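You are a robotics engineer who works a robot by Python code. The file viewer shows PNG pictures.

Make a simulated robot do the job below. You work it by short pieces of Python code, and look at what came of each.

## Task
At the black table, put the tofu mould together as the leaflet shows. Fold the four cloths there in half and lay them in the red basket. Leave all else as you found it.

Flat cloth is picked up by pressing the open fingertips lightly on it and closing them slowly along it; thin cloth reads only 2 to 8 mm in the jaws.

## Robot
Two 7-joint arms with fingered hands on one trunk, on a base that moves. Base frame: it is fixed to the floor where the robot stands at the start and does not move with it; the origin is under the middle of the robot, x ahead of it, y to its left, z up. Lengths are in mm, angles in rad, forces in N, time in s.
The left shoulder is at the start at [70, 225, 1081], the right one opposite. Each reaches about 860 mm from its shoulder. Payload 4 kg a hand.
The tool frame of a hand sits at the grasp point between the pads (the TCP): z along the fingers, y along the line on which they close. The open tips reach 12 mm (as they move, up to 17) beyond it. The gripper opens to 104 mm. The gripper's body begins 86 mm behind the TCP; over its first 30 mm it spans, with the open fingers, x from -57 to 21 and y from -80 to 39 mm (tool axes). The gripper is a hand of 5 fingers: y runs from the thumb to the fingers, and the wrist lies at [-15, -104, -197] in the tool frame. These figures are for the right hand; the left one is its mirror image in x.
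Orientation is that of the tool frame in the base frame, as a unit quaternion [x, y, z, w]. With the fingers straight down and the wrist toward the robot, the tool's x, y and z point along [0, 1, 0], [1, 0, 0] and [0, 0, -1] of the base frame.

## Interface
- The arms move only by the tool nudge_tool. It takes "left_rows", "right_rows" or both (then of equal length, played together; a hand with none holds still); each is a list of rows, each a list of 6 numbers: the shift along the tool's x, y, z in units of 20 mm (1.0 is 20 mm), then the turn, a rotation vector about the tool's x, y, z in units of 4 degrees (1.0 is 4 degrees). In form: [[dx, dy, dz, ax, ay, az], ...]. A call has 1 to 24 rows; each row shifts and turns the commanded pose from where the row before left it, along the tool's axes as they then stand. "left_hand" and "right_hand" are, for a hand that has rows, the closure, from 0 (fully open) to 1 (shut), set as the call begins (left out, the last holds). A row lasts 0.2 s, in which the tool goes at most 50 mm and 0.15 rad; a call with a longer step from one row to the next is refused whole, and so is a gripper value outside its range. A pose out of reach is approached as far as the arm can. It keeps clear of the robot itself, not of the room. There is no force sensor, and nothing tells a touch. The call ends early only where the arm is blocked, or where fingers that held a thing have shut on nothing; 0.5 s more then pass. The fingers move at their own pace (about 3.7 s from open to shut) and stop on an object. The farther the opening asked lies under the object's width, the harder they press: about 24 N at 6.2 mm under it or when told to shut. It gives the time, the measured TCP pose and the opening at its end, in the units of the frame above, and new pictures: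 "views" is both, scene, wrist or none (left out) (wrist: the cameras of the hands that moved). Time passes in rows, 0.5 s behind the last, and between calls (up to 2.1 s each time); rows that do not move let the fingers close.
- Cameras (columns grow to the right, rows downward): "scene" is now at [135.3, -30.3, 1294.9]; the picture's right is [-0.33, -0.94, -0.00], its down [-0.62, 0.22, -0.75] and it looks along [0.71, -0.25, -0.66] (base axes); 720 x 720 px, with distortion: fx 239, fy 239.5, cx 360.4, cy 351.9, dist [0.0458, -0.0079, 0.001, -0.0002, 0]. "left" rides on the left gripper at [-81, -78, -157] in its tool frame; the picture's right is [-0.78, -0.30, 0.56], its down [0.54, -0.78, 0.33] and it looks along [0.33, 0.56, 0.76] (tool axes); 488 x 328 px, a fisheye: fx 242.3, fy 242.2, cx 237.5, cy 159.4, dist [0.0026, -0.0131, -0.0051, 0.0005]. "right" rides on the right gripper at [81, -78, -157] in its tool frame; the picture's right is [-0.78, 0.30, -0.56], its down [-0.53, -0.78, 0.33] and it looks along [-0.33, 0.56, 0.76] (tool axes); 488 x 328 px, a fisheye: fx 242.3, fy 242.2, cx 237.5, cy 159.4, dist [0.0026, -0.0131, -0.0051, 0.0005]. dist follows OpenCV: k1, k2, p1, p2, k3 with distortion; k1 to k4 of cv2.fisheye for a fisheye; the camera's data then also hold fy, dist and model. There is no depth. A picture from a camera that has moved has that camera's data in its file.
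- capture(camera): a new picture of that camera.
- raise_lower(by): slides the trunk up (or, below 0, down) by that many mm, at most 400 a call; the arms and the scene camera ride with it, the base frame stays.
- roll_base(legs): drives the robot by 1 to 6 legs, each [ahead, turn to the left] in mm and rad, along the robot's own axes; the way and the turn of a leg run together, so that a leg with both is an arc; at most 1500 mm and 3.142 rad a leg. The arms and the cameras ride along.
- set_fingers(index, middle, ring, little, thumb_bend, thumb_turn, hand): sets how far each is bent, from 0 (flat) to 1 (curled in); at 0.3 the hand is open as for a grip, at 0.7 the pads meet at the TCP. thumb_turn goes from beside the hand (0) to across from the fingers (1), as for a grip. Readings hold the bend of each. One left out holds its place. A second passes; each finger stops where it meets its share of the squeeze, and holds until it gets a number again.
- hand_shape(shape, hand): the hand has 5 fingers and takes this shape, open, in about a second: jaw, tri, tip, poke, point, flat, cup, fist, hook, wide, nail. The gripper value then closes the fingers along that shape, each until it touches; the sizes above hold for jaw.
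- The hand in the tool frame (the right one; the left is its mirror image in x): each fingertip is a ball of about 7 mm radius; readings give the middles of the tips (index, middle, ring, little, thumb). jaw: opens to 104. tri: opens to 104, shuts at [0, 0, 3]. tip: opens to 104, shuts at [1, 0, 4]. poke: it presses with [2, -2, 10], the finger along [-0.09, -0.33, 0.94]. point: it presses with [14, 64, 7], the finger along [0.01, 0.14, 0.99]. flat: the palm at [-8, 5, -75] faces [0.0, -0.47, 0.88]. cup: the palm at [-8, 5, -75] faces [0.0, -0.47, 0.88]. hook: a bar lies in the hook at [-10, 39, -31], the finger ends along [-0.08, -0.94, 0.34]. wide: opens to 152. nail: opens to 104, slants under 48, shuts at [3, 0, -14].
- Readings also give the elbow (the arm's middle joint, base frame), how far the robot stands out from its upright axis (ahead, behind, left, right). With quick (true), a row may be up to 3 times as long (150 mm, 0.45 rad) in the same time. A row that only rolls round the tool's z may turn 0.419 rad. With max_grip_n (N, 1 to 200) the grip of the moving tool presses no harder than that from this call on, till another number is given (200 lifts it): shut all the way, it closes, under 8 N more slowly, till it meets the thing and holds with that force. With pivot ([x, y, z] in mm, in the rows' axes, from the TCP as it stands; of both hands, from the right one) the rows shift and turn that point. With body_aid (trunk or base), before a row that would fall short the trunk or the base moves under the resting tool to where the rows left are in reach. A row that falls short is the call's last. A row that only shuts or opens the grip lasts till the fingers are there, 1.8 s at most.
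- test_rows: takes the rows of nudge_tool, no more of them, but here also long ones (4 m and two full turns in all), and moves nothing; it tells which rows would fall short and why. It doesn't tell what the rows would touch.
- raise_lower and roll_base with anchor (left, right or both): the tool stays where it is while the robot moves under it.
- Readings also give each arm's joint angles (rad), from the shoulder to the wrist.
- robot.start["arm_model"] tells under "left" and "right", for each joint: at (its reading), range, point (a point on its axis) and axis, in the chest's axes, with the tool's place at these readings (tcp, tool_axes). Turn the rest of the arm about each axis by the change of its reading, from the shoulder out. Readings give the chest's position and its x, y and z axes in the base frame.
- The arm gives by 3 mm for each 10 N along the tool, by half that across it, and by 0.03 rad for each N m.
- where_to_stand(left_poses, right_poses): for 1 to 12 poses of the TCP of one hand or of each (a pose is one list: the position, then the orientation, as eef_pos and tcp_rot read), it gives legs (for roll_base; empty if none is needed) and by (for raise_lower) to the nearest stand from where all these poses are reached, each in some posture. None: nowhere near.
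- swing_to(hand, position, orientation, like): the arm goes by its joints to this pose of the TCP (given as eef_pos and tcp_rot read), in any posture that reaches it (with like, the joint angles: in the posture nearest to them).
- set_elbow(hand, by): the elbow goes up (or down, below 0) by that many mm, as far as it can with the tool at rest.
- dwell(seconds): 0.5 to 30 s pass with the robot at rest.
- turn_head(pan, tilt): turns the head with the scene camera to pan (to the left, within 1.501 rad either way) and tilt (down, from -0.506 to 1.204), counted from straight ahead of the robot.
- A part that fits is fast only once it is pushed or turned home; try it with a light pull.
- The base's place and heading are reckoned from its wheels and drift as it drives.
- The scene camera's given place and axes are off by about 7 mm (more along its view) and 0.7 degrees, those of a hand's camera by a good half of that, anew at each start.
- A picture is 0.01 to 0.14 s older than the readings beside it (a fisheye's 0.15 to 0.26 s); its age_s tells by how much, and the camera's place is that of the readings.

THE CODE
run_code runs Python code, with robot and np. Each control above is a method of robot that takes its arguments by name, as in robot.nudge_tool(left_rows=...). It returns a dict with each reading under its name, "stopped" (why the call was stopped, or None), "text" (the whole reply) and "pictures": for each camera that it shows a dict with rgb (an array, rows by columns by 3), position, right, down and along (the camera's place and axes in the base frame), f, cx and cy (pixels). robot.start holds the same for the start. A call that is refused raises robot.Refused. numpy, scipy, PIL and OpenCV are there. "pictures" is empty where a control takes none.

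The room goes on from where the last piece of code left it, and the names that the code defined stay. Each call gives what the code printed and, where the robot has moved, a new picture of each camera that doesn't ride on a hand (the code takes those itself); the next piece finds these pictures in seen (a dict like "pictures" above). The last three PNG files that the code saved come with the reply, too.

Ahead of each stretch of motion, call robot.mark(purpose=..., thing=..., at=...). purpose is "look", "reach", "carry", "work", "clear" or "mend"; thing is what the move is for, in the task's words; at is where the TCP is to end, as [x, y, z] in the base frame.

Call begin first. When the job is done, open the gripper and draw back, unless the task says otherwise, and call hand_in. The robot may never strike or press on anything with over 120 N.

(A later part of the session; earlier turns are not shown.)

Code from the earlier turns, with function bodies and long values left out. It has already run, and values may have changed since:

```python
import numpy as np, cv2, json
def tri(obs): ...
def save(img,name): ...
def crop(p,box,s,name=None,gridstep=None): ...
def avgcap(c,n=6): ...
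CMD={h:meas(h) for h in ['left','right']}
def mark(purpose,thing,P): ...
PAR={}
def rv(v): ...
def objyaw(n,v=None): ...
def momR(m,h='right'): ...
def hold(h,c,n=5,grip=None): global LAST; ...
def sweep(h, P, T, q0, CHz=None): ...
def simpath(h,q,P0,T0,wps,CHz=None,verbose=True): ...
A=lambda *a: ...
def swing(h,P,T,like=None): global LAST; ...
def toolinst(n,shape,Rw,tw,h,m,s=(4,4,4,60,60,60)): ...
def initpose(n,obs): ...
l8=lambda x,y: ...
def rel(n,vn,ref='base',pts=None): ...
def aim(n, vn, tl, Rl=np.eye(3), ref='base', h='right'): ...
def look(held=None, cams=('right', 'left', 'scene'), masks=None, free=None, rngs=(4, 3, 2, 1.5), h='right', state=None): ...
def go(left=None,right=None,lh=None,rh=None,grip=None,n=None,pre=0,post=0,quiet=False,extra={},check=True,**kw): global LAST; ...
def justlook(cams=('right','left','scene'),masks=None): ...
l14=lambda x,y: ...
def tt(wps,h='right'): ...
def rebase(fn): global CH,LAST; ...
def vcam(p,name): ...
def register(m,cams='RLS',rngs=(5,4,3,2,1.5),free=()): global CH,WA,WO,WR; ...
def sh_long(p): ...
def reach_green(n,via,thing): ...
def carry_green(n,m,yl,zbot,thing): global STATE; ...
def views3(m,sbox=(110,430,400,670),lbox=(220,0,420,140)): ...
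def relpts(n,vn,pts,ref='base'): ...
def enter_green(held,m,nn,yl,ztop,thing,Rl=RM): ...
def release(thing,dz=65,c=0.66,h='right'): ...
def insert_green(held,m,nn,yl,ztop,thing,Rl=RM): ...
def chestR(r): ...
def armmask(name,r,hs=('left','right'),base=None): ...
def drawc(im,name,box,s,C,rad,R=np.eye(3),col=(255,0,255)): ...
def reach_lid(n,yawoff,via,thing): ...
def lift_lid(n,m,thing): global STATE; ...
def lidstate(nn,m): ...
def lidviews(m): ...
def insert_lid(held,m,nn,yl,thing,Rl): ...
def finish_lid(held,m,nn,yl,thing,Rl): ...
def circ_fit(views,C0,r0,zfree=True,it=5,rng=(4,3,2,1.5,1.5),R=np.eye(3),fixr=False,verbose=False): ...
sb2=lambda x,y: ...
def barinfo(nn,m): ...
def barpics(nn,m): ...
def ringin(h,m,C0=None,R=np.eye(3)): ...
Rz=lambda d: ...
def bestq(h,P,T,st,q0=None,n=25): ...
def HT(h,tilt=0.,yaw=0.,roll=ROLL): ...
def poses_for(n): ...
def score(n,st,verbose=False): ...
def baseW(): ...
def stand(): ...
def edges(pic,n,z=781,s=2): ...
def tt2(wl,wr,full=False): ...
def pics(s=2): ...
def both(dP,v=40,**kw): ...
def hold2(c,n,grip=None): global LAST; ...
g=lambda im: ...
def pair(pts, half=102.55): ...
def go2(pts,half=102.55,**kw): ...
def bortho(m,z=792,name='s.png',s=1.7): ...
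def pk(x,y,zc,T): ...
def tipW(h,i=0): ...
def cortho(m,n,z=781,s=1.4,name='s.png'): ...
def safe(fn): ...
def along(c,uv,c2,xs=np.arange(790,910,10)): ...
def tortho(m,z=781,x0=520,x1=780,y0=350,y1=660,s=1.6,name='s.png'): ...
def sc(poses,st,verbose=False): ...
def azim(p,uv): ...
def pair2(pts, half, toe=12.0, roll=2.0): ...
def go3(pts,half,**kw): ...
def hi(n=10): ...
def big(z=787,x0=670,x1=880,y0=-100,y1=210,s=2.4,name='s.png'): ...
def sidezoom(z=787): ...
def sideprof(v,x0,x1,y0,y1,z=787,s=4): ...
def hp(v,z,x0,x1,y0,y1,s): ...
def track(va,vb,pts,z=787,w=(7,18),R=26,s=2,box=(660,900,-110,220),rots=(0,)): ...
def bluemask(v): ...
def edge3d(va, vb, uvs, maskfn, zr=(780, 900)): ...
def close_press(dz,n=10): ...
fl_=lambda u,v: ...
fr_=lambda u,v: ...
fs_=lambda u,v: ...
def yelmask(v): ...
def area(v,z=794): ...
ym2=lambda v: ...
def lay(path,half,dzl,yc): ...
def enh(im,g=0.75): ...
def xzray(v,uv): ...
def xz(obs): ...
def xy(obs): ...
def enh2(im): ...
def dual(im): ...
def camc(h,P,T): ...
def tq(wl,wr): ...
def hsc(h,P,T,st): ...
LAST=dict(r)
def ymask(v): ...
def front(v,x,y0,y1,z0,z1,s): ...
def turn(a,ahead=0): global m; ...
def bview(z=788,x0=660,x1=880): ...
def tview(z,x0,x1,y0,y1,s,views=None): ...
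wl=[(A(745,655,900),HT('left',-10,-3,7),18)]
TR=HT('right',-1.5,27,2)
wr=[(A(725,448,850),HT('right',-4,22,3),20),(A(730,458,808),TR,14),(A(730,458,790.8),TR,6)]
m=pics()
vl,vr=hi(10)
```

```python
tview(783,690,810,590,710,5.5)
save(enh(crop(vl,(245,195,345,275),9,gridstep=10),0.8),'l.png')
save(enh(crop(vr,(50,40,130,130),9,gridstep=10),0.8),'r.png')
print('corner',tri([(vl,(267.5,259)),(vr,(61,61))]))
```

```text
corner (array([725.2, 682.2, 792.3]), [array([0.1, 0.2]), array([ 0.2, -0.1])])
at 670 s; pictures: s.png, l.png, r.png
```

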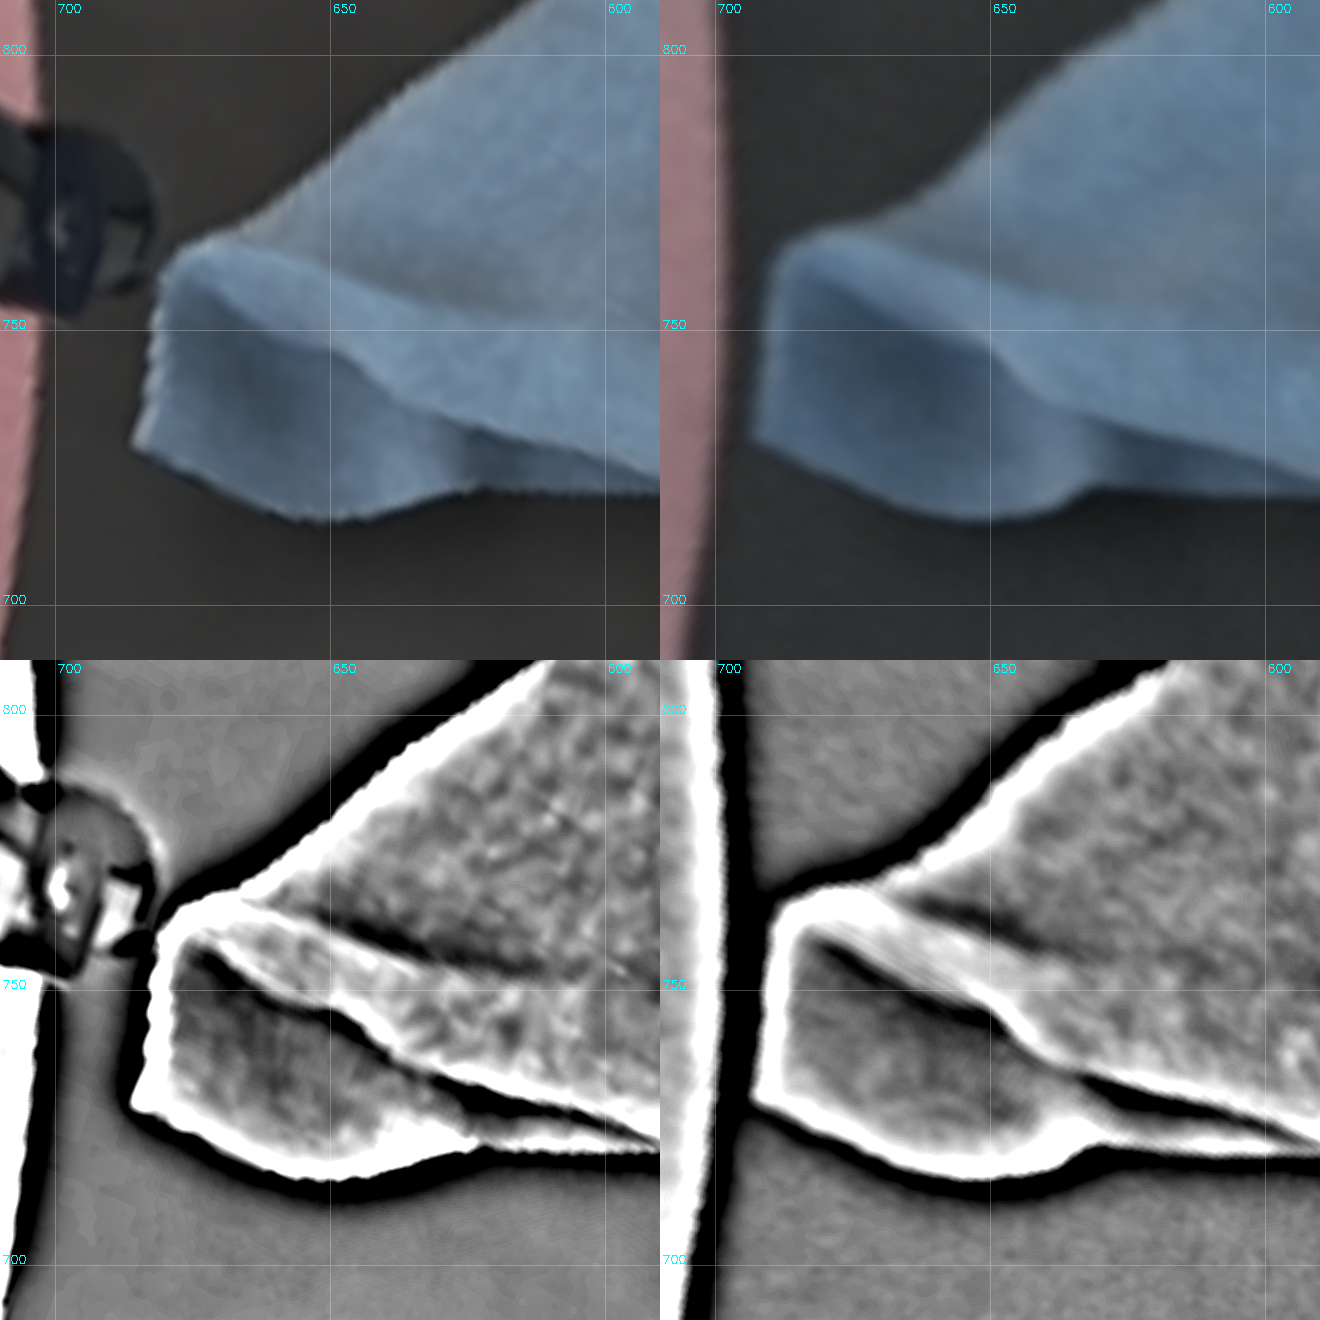

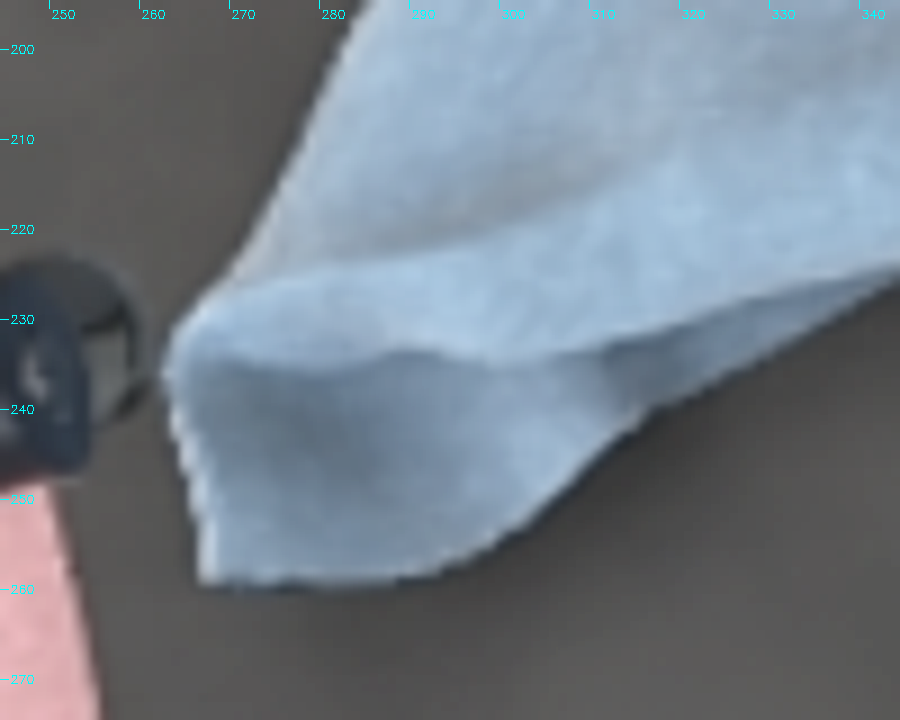

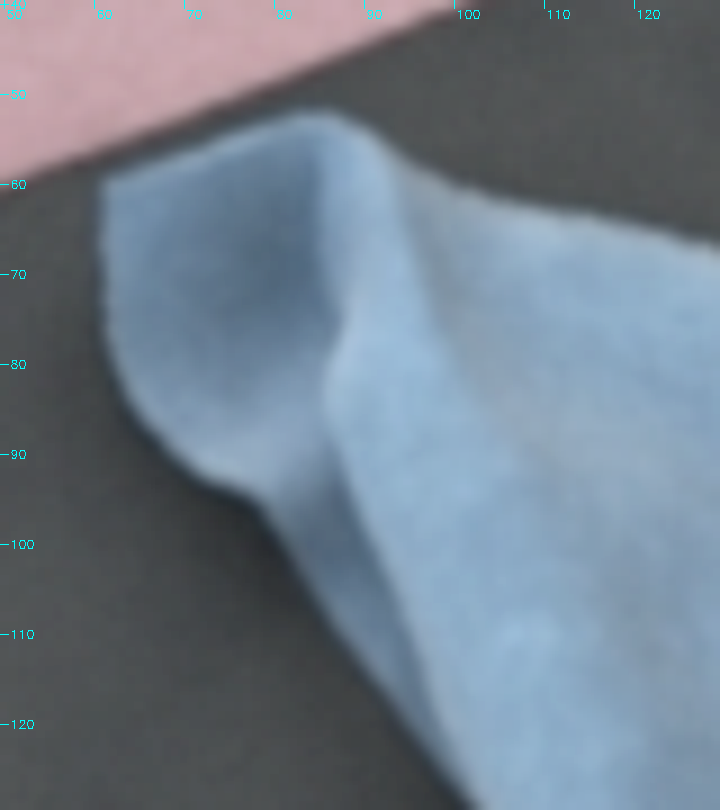

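```python
mark('mend','blue cloth second corner',A(754,664,790))
TL=HT('left',-1,0,4)
wl=[(A(752,662,845),HT('left',-4,0,5),18),(A(754,665,808),TL,14),(A(754,665,789.5),TL,6)]
wr=[(A(735,452,855),HT('right',-6,8,5),10)]
if tt2(wl,wr):
    safe(lambda: go(left=wl,right=wr,post=0))
    print([tipW('left',i).round(1) for i in (0,1,4)])
    safe(lambda: go(left=[(A(754,665,788.3),TL,5)],lh=1.0,post=9,check=False))
    print(LAST['left_fingertips'])
m=pics(); tortho(m,783,660,900,420,710,1.8)
```

```text
10 every row is in reach
t 673.5 stopped None
left P [754.5 664.4 792.7] err [ 0.5 -0.6  3.2] rot err(deg,W) [0.03, 0.2, -0.11] open 43.8 q [0.75, 1.36, -1.48, 1.91, 0.29, -0.75, 1.64] elbow [ 507.  904. 1167.]
right P [736.1 452.6 855.5] err [1.1 0.6 0.5] rot err(deg,W) [-0.1, -0.0, -0.03] open 0.0 q [1.01, -0.06, -1.5, 1.35, 0.41, -1.04, 1.09] elbow [ 443.  147. 1058.]
[array([783.3, 655.1, 789.8]), array([783.4, 671.6, 789.1]), array([724.2, 664.1, 788.9])]
t 676.0 stopped None
left P [753.4 663.6 791.9] err [-0.6 -1.4  3.6] rot err(deg,W) [-0.06, 0.14, 0.06] open 0.3 q [0.75, 1.36, -1.48, 1.91, 0.28, -0.75, 1.65] elbow [ 507.  904. 1166.]
[[-10.0, -3.3, 1.6], [10.6, -3.9, 1.2], [25.4, -7.0, -62.2], [35.2, -8.0, -66.2], [0.0, -17.6, 1.6]]
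at 676 s; pictures: scene, l.png, r.png, s.png
```

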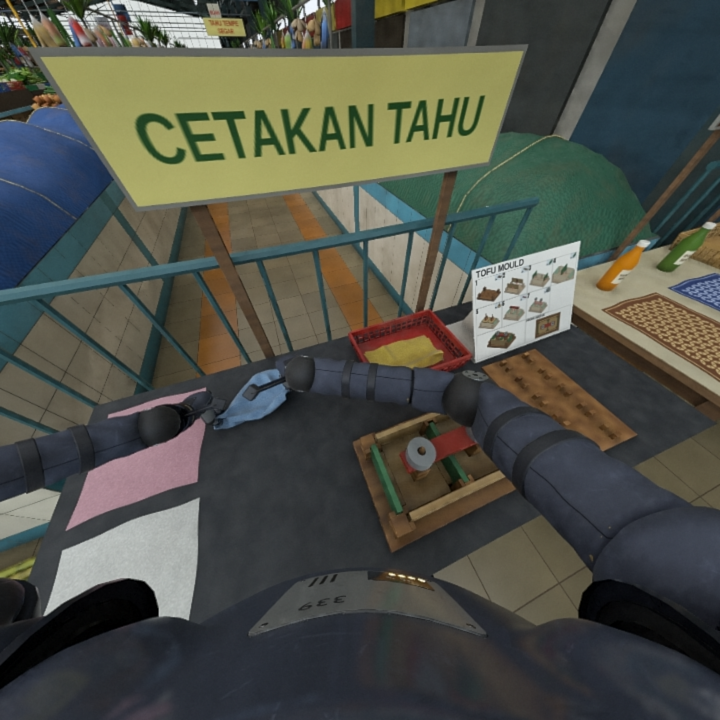

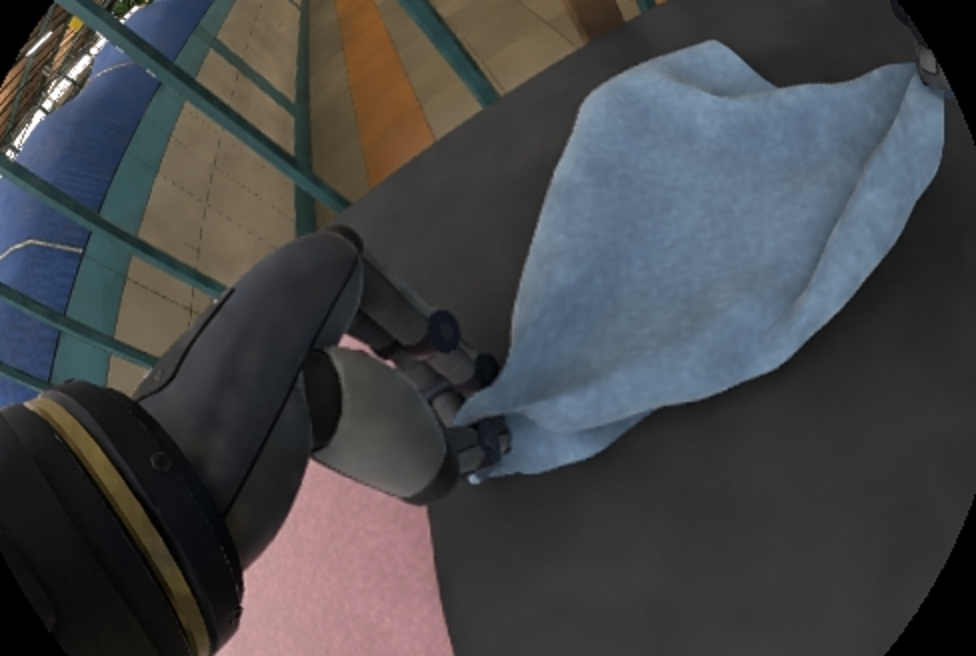

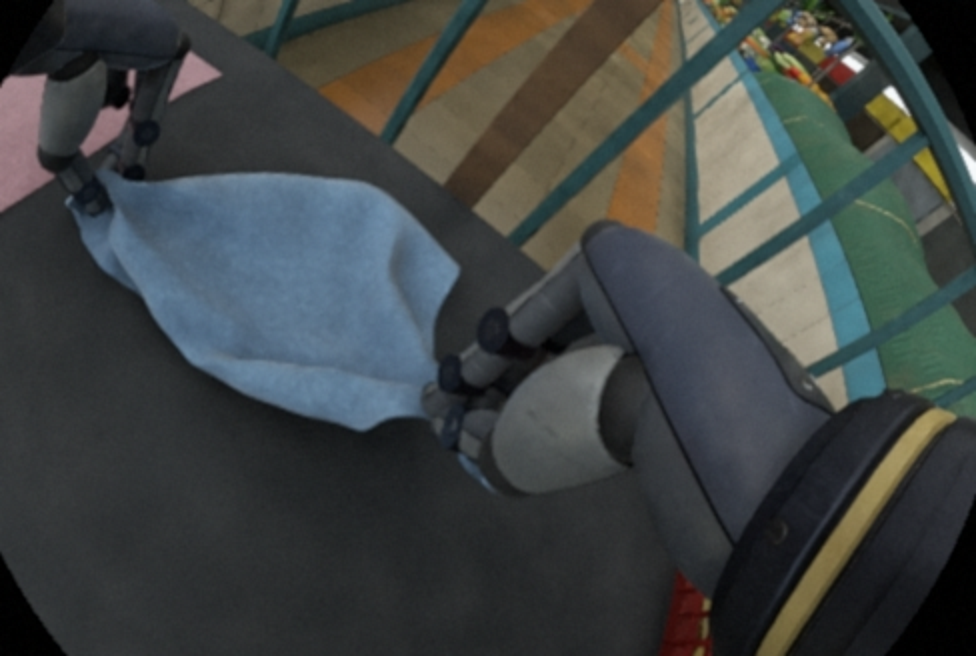

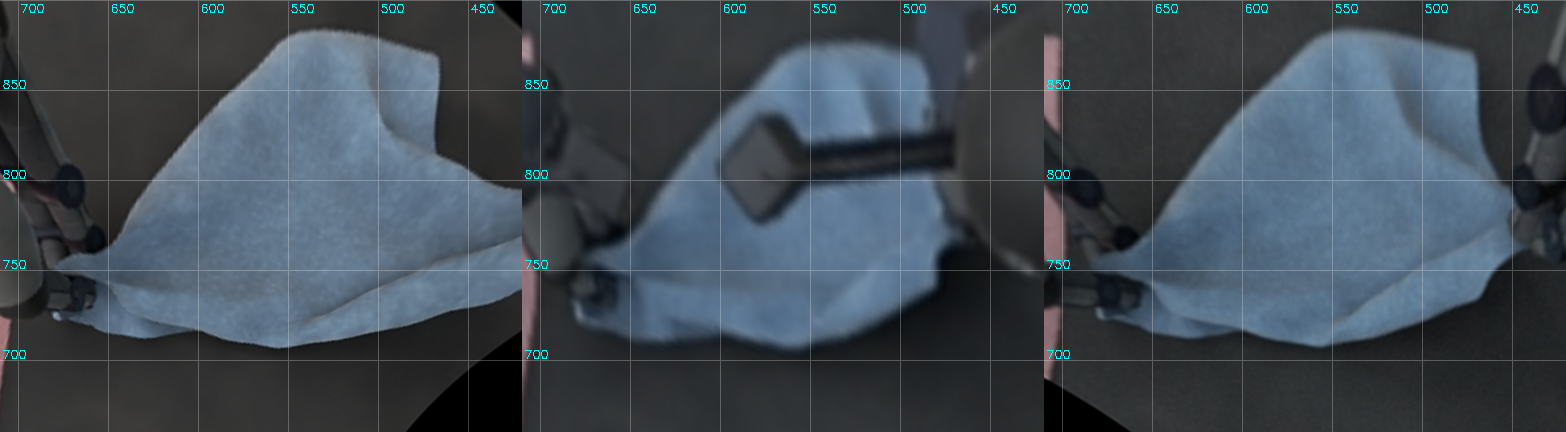

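```python
mark('mend','blue cloth',A(810,470,1055))
wl=[(A(753,660,815),HT('left',-3,0,4),12),(A(765,635,900),HT('left',-10,0,4),26),(A(812,578,1055),HT('left',-25,0,4),30)]
wr=[(A(738,450,868),HT('right',-7,7,5),12),(A(758,420,915),HT('right',-12,4,4),26),(A(812,362,1055),HT('right',-25,0,4),30)]
if tt2(wl,wr): safe(lambda: go(left=wl,right=wr,post=5))
print(LAST['left_fingertips'],LAST['right_fingertips'])
m=pics(); vl,vr=hi(8); p,_=avgcap('scene',8); vs=dict(vcam(PAR,'S'+m)); vs['rgb']=p['rgb']
save(np.hstack([front(v,815,310,630,770,1080,1.7) for v in (vl,vs,vr)]),'s.png')
```

```text
13 every row is in reach
t 680.2 stopped None
left P [ 812.1  577.7 1055.1] err [ 0.1 -0.3  0.1] rot err(deg,W) [-0.02, 0.14, 0.31] open 0.0 q [1.1, 1.36, -1.21, 2.28, 0.37, -1.25, 1.49] elbow [ 526.  897. 1197.]
right P [ 813.5  362.8 1055.1] err [1.5 0.8 0.1] rot err(deg,W) [-0.07, -0.15, 0.22] open 0.0 q [1.25, 0.1, -1.33, 1.56, 0.34, -1.14, 1.14] elbow [ 459.   85. 1133.]
[[-8.8, -3.3, 1.9], [10.6, -3.9, 1.2], [25.0, -4.1, -65.1], [37.3, -6.0, -70.4], [-0.2, -13.7, 2.6]] [[7.6, -2.5, 1.7], [-8.8, 0.8, 3.4], [-25.5, -4.8, -64.5], [-37.3, -5.8, -69.8], [0.1, -7.7, 1.9]]
at 680 s; pictures: scene, l.png, r.png, s.png
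```

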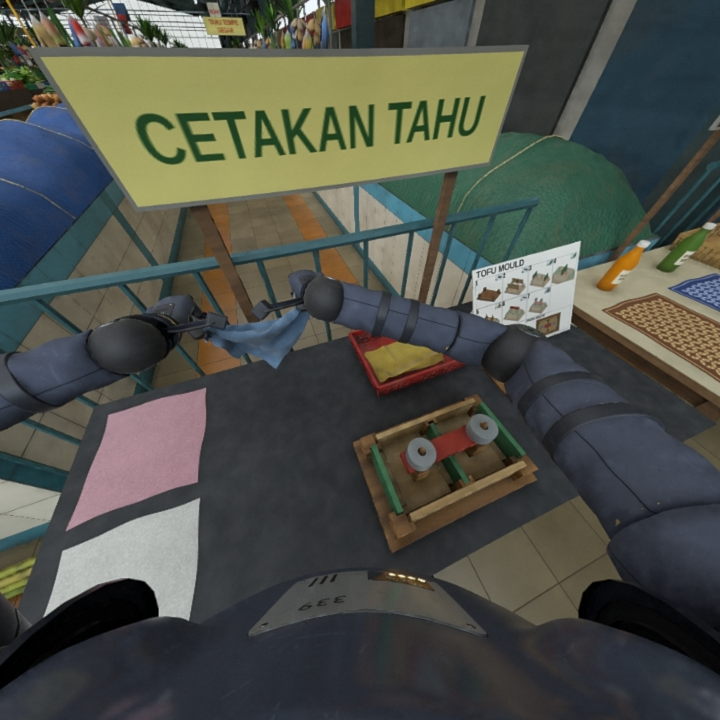

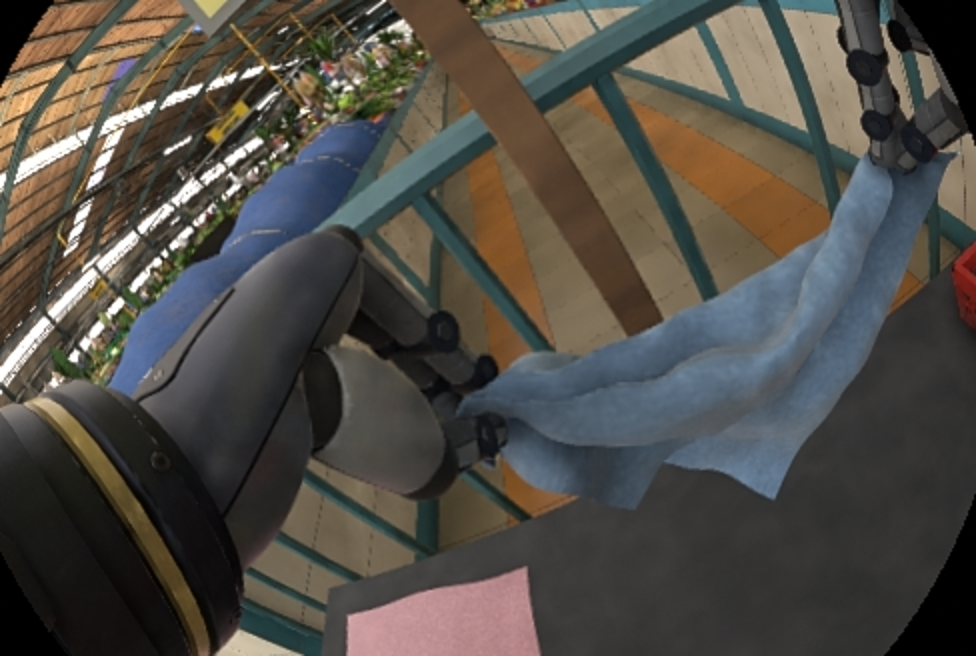

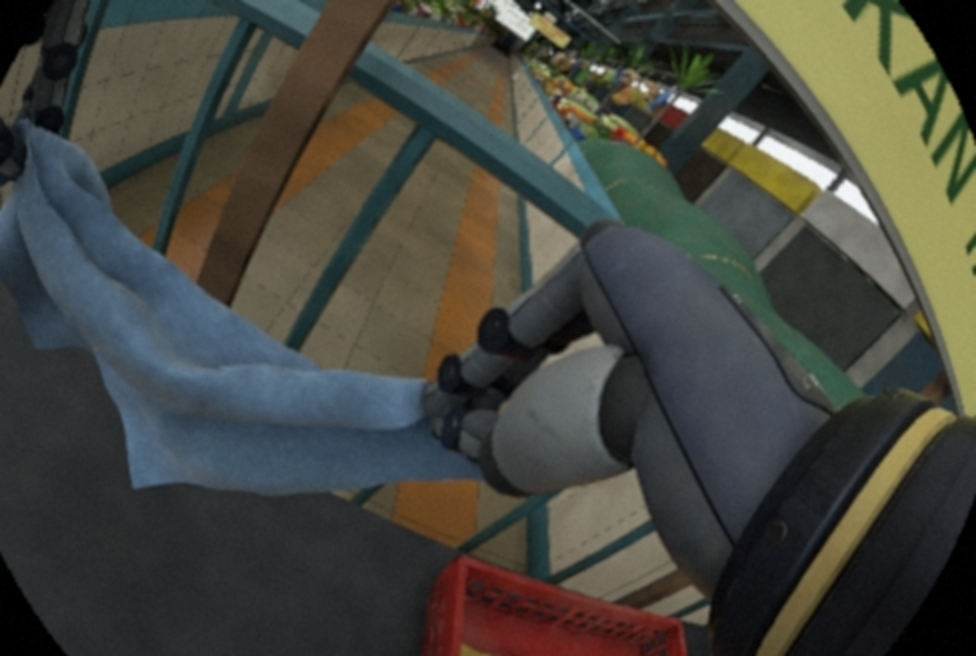

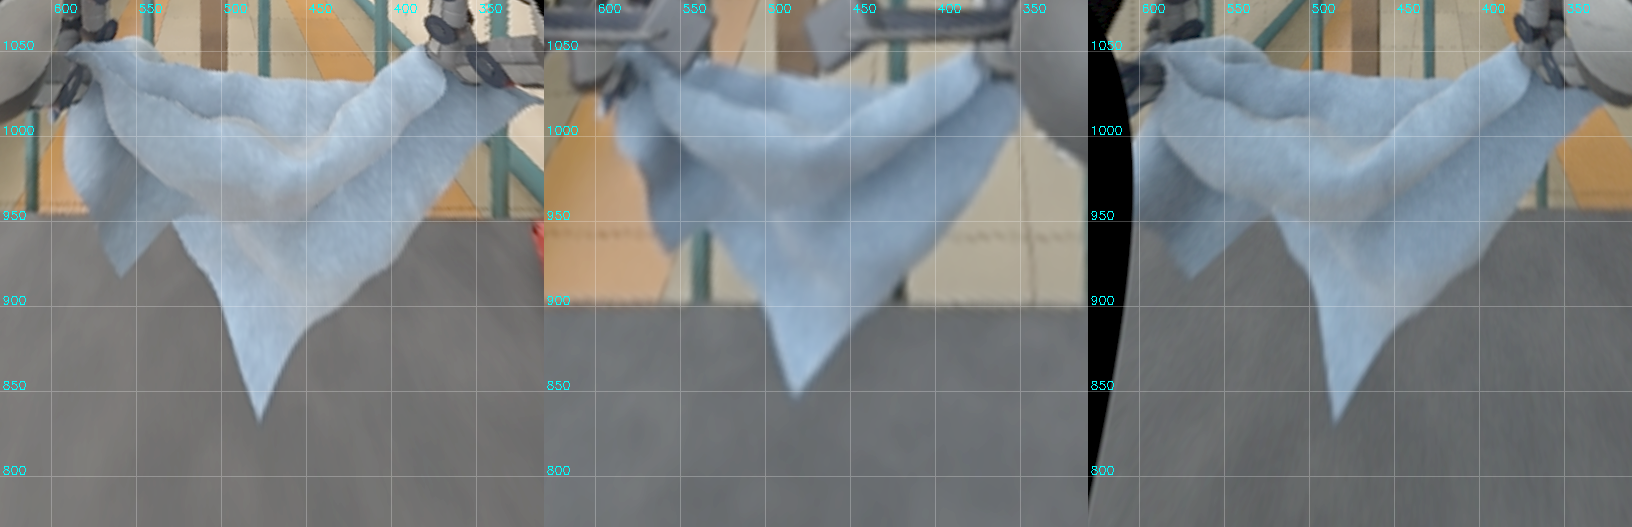

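```python
print('B',tri([(vl,(387,249)),(vr,(67,244)),(vs,(277,368))]))
print('M',tri([(vl,(318,254)),(vr,(17,174))]))
print('R',tri([(vl,(476,77)),(vr,(246,245))]))
path=[(720,490,1030,-16,-12,28),(660,505,1005,-12,-24,24),(690,488,975,-12,-30,16),(755,450,905,-15,-30,20),(815,415,835,-20,-30,20)]
wl,wr=pair2(path,122,0,3); print(tq(wl,wr))
```

```text
B (array([804.5, 478.2, 859.5]), [array([ 0.5, -0.6]), array([0.6, 0.3]), array([-0.6,  0.3])])
M (array([796.1, 551.1, 949.5]), [array([-0., -0.]), array([-0.,  0.])])
R (array([ 799.5,  331.1, 1034.8]), [array([0.9, 1.2]), array([ 0.5, -1.5])])
every row is in reach
at 680 s; pictures: scene
```

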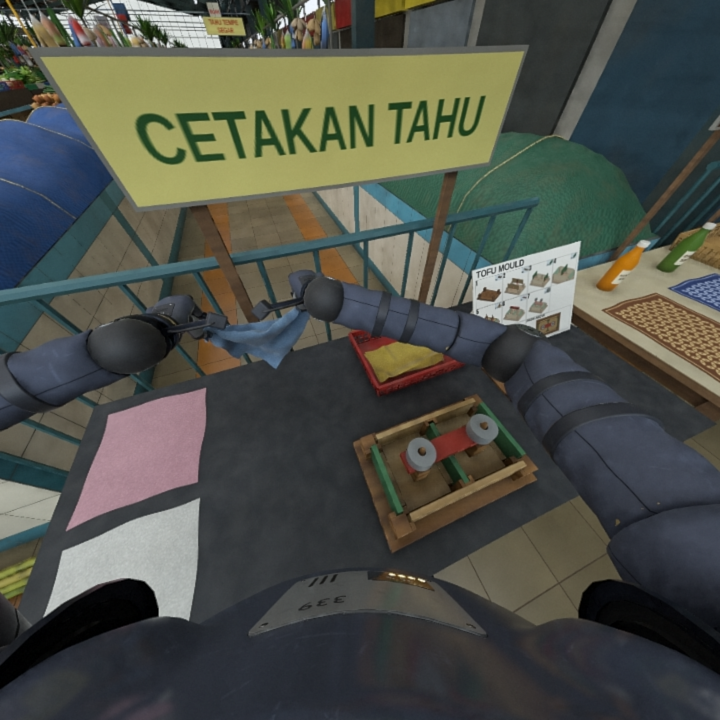

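```python
mark('mend','blue cloth',A(806,415,828))
X0=A(652,505); u=A(0.866,-0.5)
pp=[(-22,207,-12,22),(0,188,-12,12),(40,170,-13,15),(95,140,-15,18),(140,95,-18,20),(178,48,-22,18)]
path=[(725,492,1025,-16,-16,30)]+[tuple(X0+u*s)+(780+h,tl,-30,v) for s,h,tl,v in pp]
wl,wr=pair2(path,122,0,3)
if tt2(wl,wr): safe(lambda: go(left=wl,right=wr,post=3))
m=pics(); vl,vr=hi(8); p,_=avgcap('scene',8); vs=dict(vcam(PAR,'S'+m)); vs['rgb']=p['rgb']
tview(783,600,900,290,600,1.65,(vl,vs,vr))
```

```text
27 every row is in reach
t 687.1 stopped None
left P [867.2 520.9 828.1] err [ 0.1 -0.7  0.1] rot err(deg,W) [-0.11, 0.06, 0.02] open 0.0 q [0.71, 1.05, -1.23, 1.6, 0.06, -0.35, 1.3] elbow [ 549.  844. 1100.]
right P [747.2 310.1 827.8] err [ 2.  -0.3 -0.2] rot err(deg,W) [0.04, 0.0, -0.04] open 0.0 q [1.13, 0.01, -1.87, 1.39, 0.12, -1.43, 1.96] elbow [ 450.  119. 1084.]
at 687 s; pictures: scene, l.png, r.png, s.png
```

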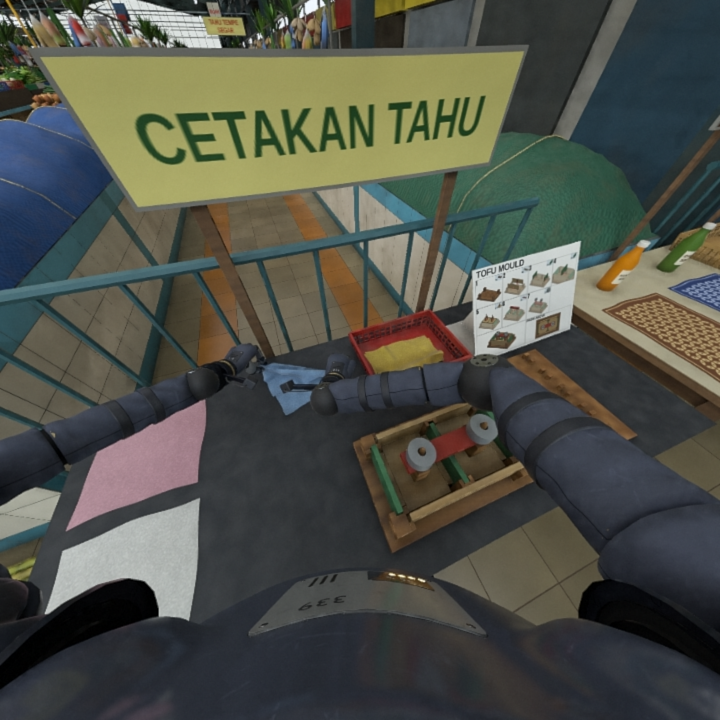

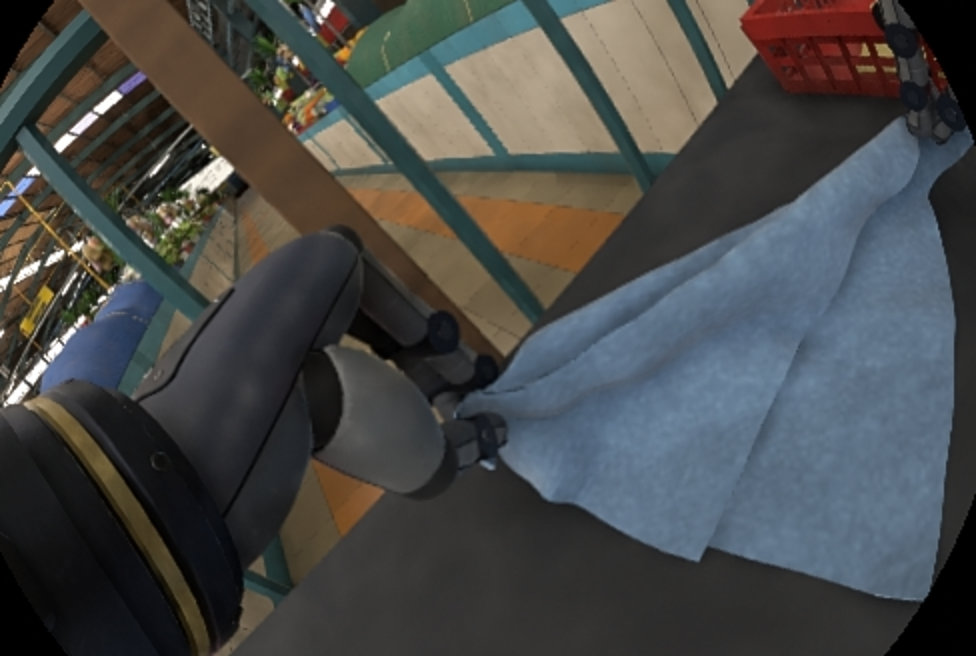

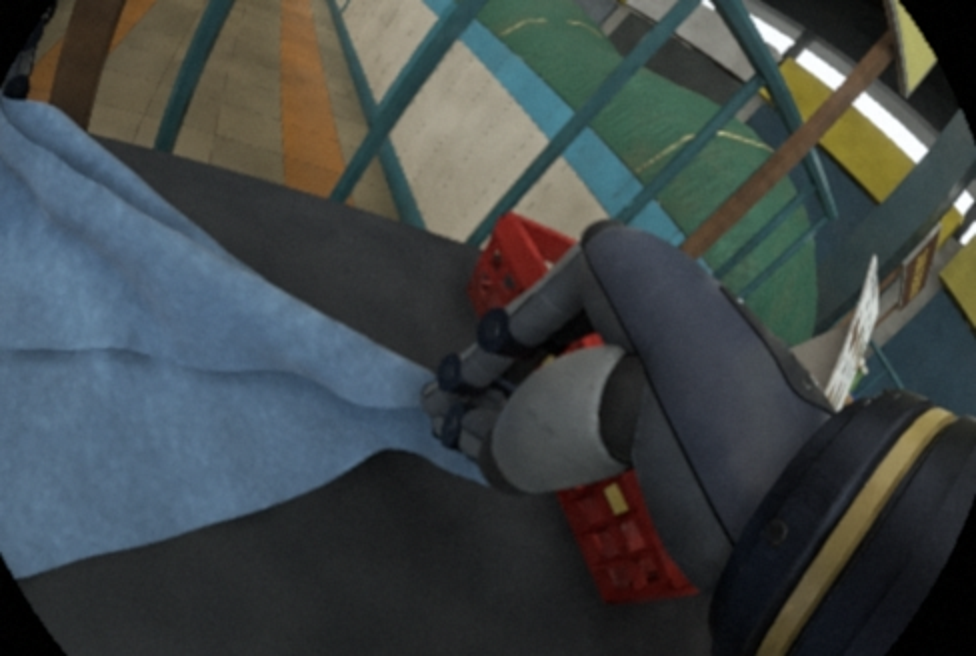

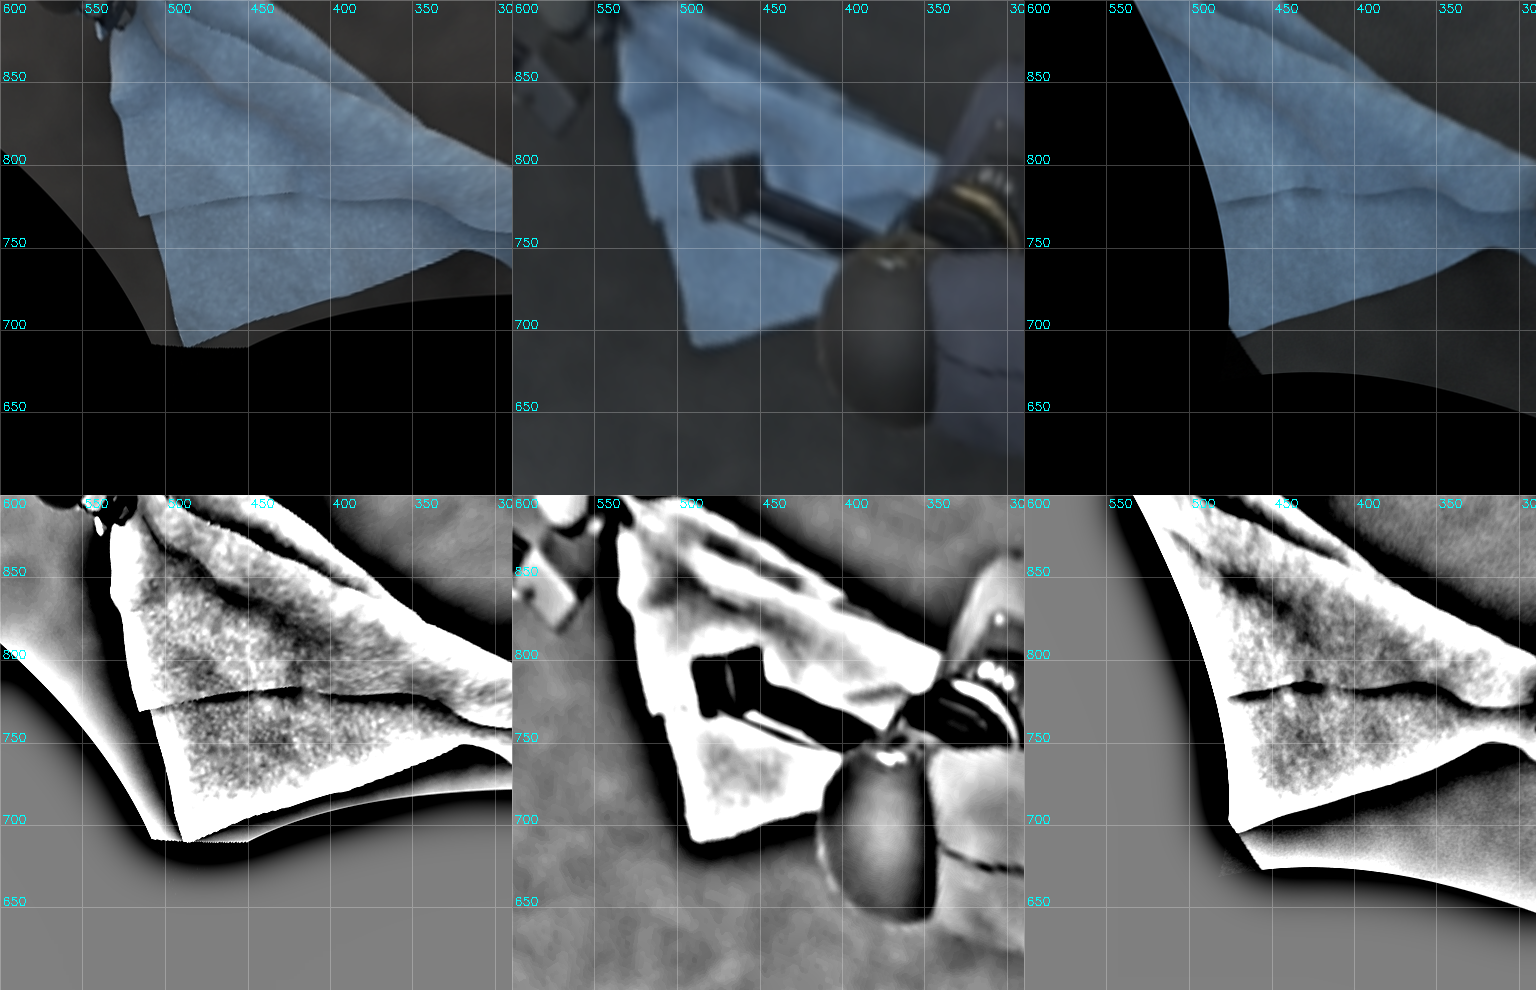

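```python
mark('mend','blue cloth corner',A(732,477,790))
TLc=CMD['left'][1]
safe(lambda: go(left=[(CMD['left'][0]+A(-3,0,4),TLc,2)],lh=0.72,n=6,check=False))
TL=HT('left',-1.5,10,5)
wl=[(A(845,520,880),HT('left',-18,-20,4),20),(A(745,495,875),HT('left',-6,5,5),28)]
wr=[(A(745,300,845),HT('right',-16,-12,5),20),(A(742,288,858),HT('right',-10,10,8),28)]
if tt2(wl,wr): safe(lambda: go(left=wl,right=wr,lh=0.58,post=2))
m=pics(); vl,vr=hi(8); tview(783,650,850,380,560,3.3)
```

```text
t 689.5 stopped None
left P [864.6 520.9 832.4] err [ 0.4 -0.8  0.4] rot err(deg,W) [-0.11, 0.06, 0.02] open 30.2 q [0.71, 1.06, -1.23, 1.61, 0.06, -0.36, 1.3] elbow [ 548.  846. 1102.]
8 every row is in reach
t 691.8 stopped None
left P [745.4 494.9 874.8] err [ 0.4 -0.1 -0.2] rot err(deg,W) [-0.16, -0.11, 0.18] open 43.2 q [0.75, 0.96, -1.2, 2.11, 0.26, -1.43, 1.64] elbow [ 562.  820. 1086.]
right P [743.5 288.4 858.3] err [1.5 0.4 0.3] rot err(deg,W) [0.14, -0.11, -0.18] open 0.0 q [1.42, 0.31, -1.99, 1.53, 0.52, -0.55, 1.44] elbow [ 431.   18. 1173.]
at 695 s; pictures: scene, l.png, r.png, s.png
```

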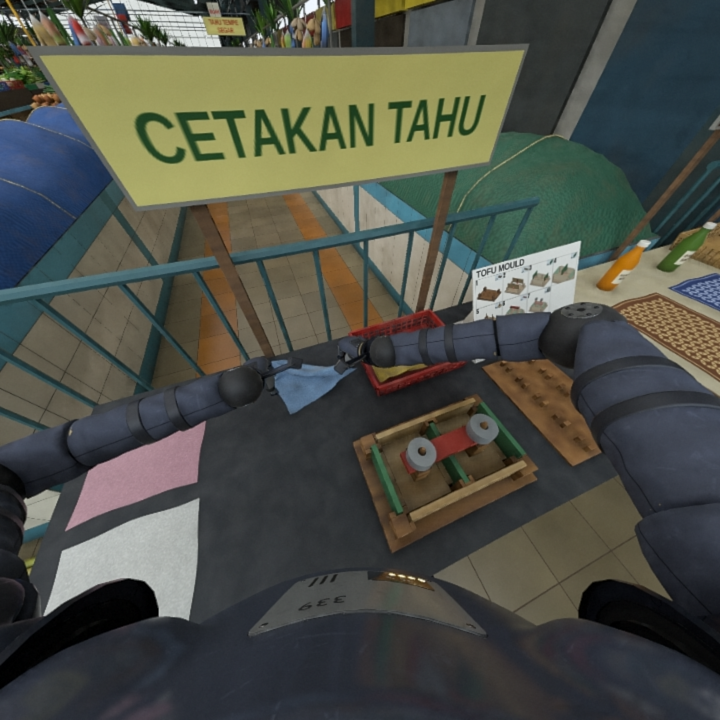

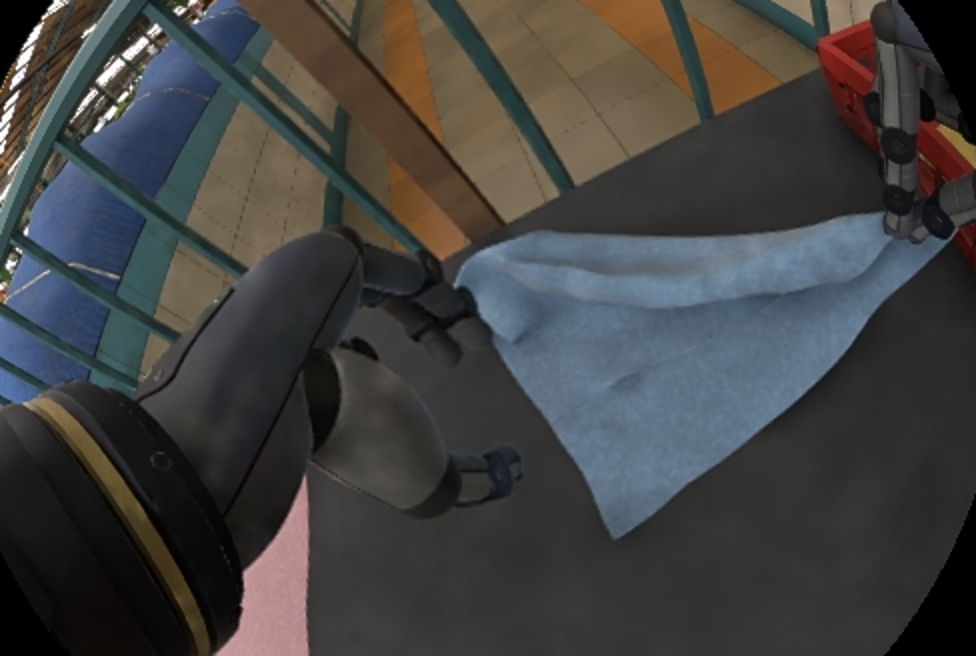

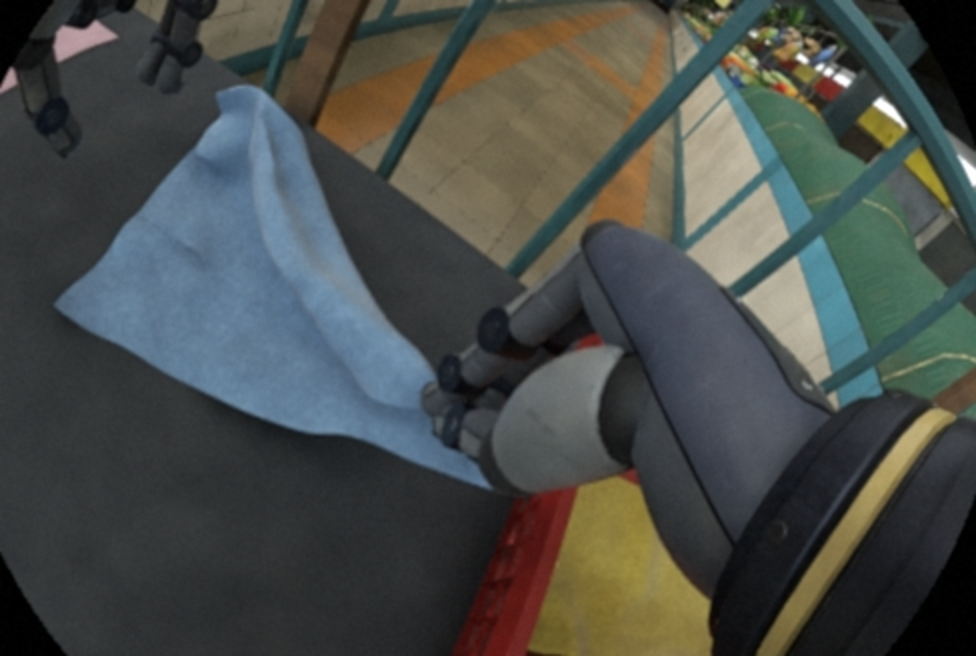

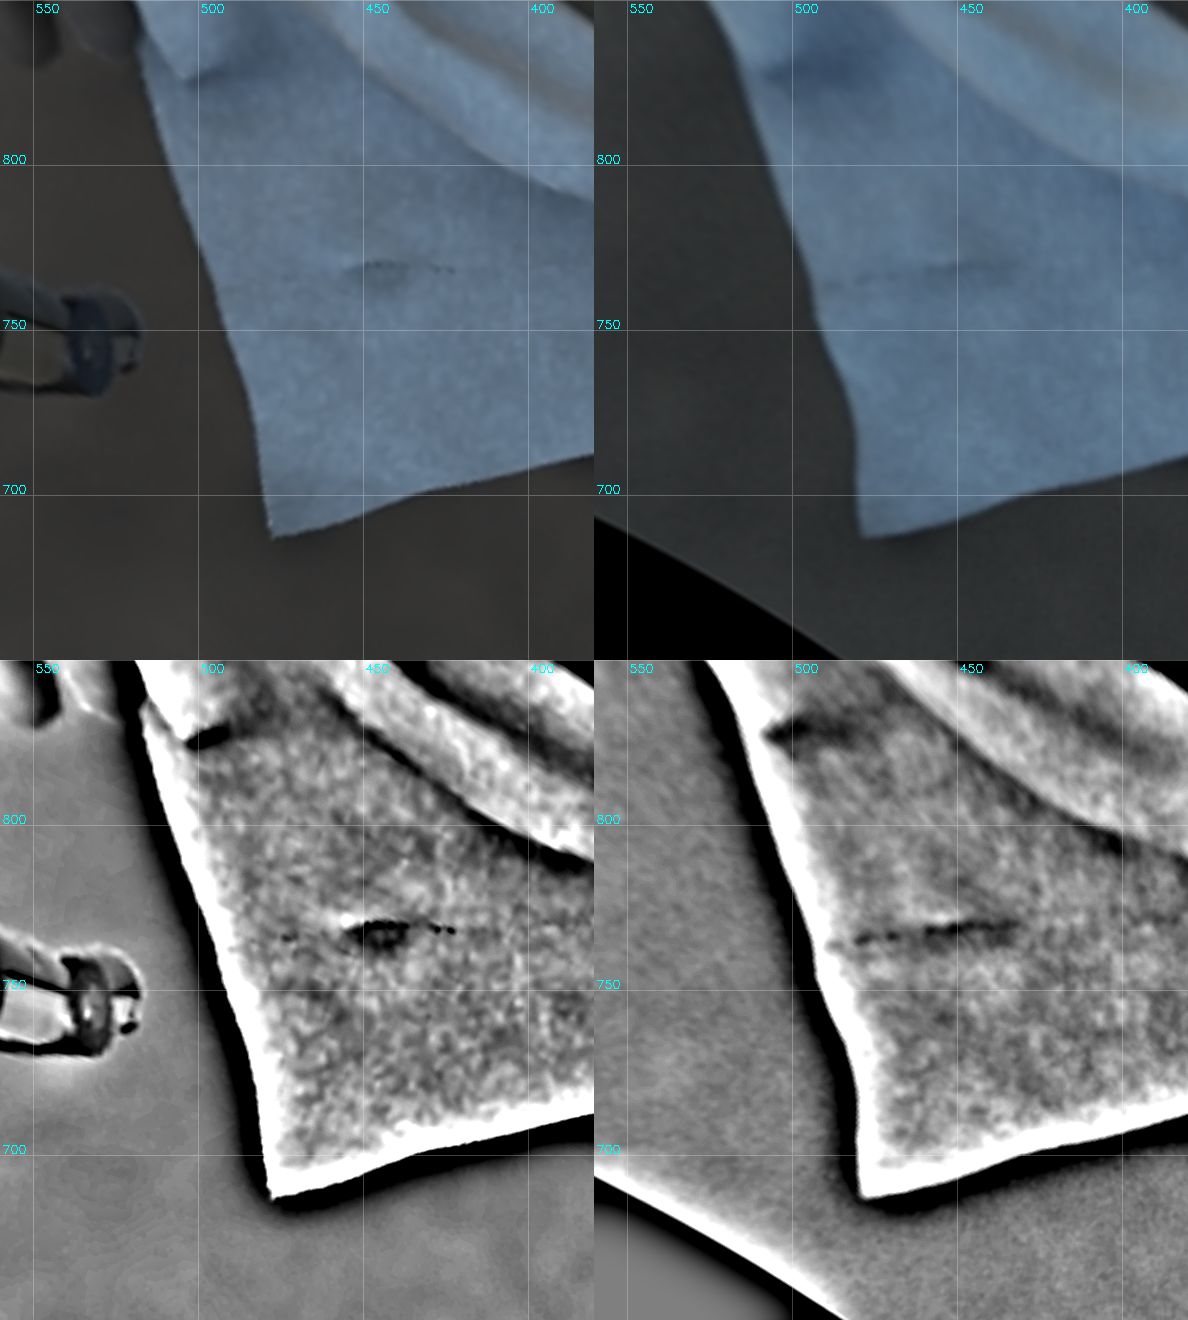

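```python
TL=HT('left',-1,11,5)
wl=[(A(730,470,830),HT('left',-2,10,5),18),(A(725.5,464,803),TL,12),(A(725.5,464,789.3),TL,6)]
wr=[(A(742,286,858),HT('right',-10,12,9),10)]
if tt2(wl,wr):
    safe(lambda: go(left=wl,right=wr,lh=0.62,post=0))
    print([tipW('left',i).round(1) for i in (0,1,4)])
    safe(lambda: go(left=[(A(725.5,464,787.6),TL,5)],lh=1.0,post=8,check=False))
    print(LAST['left_fingertips'])
m=pics(); tortho(m,783,650,900,300,560,1.9)
```

```text
9 every row is in reach
t 699.7 stopped None
left P [726.4 463.  792.2] err [ 0.9 -1.   2.9] rot err(deg,W) [0.06, -0.26, -0.07] open 40.0 q [0.66, 0.78, -1.25, 1.9, 0.19, -1.44, 1.76] elbow [ 561.  775. 1039.]
right P [743.4 286.6 857.8] err [ 1.4  0.6 -0.2] rot err(deg,W) [-0.16, -0.07, 0.09] open 0.0 q [1.44, 0.31, -2.03, 1.51, 0.56, -0.47, 1.41] elbow [ 433.   17. 1181.]
[array([754.4, 457.6, 789.3]), array([750.9, 475.7, 787.7]), array([699.1, 456.9, 789.2])]
t 702.0 stopped None
left P [725.1 462.4 790.5] err [-0.4 -1.6  2.9] rot err(deg,W) [-0.25, 0.09, 0.17] open 6.4 q [0.66, 0.78, -1.25, 1.9, 0.19, -1.44, 1.76] elbow [ 559.  775. 1038.]
[[-6.6, -5.3, 1.5], [8.9, 5.0, 0.6], [24.7, -6.1, -59.3], [36.0, -7.3, -66.4], [2.0, -12.1, 0.9]]
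at 702 s; pictures: scene, l.png, r.png, s.png
```

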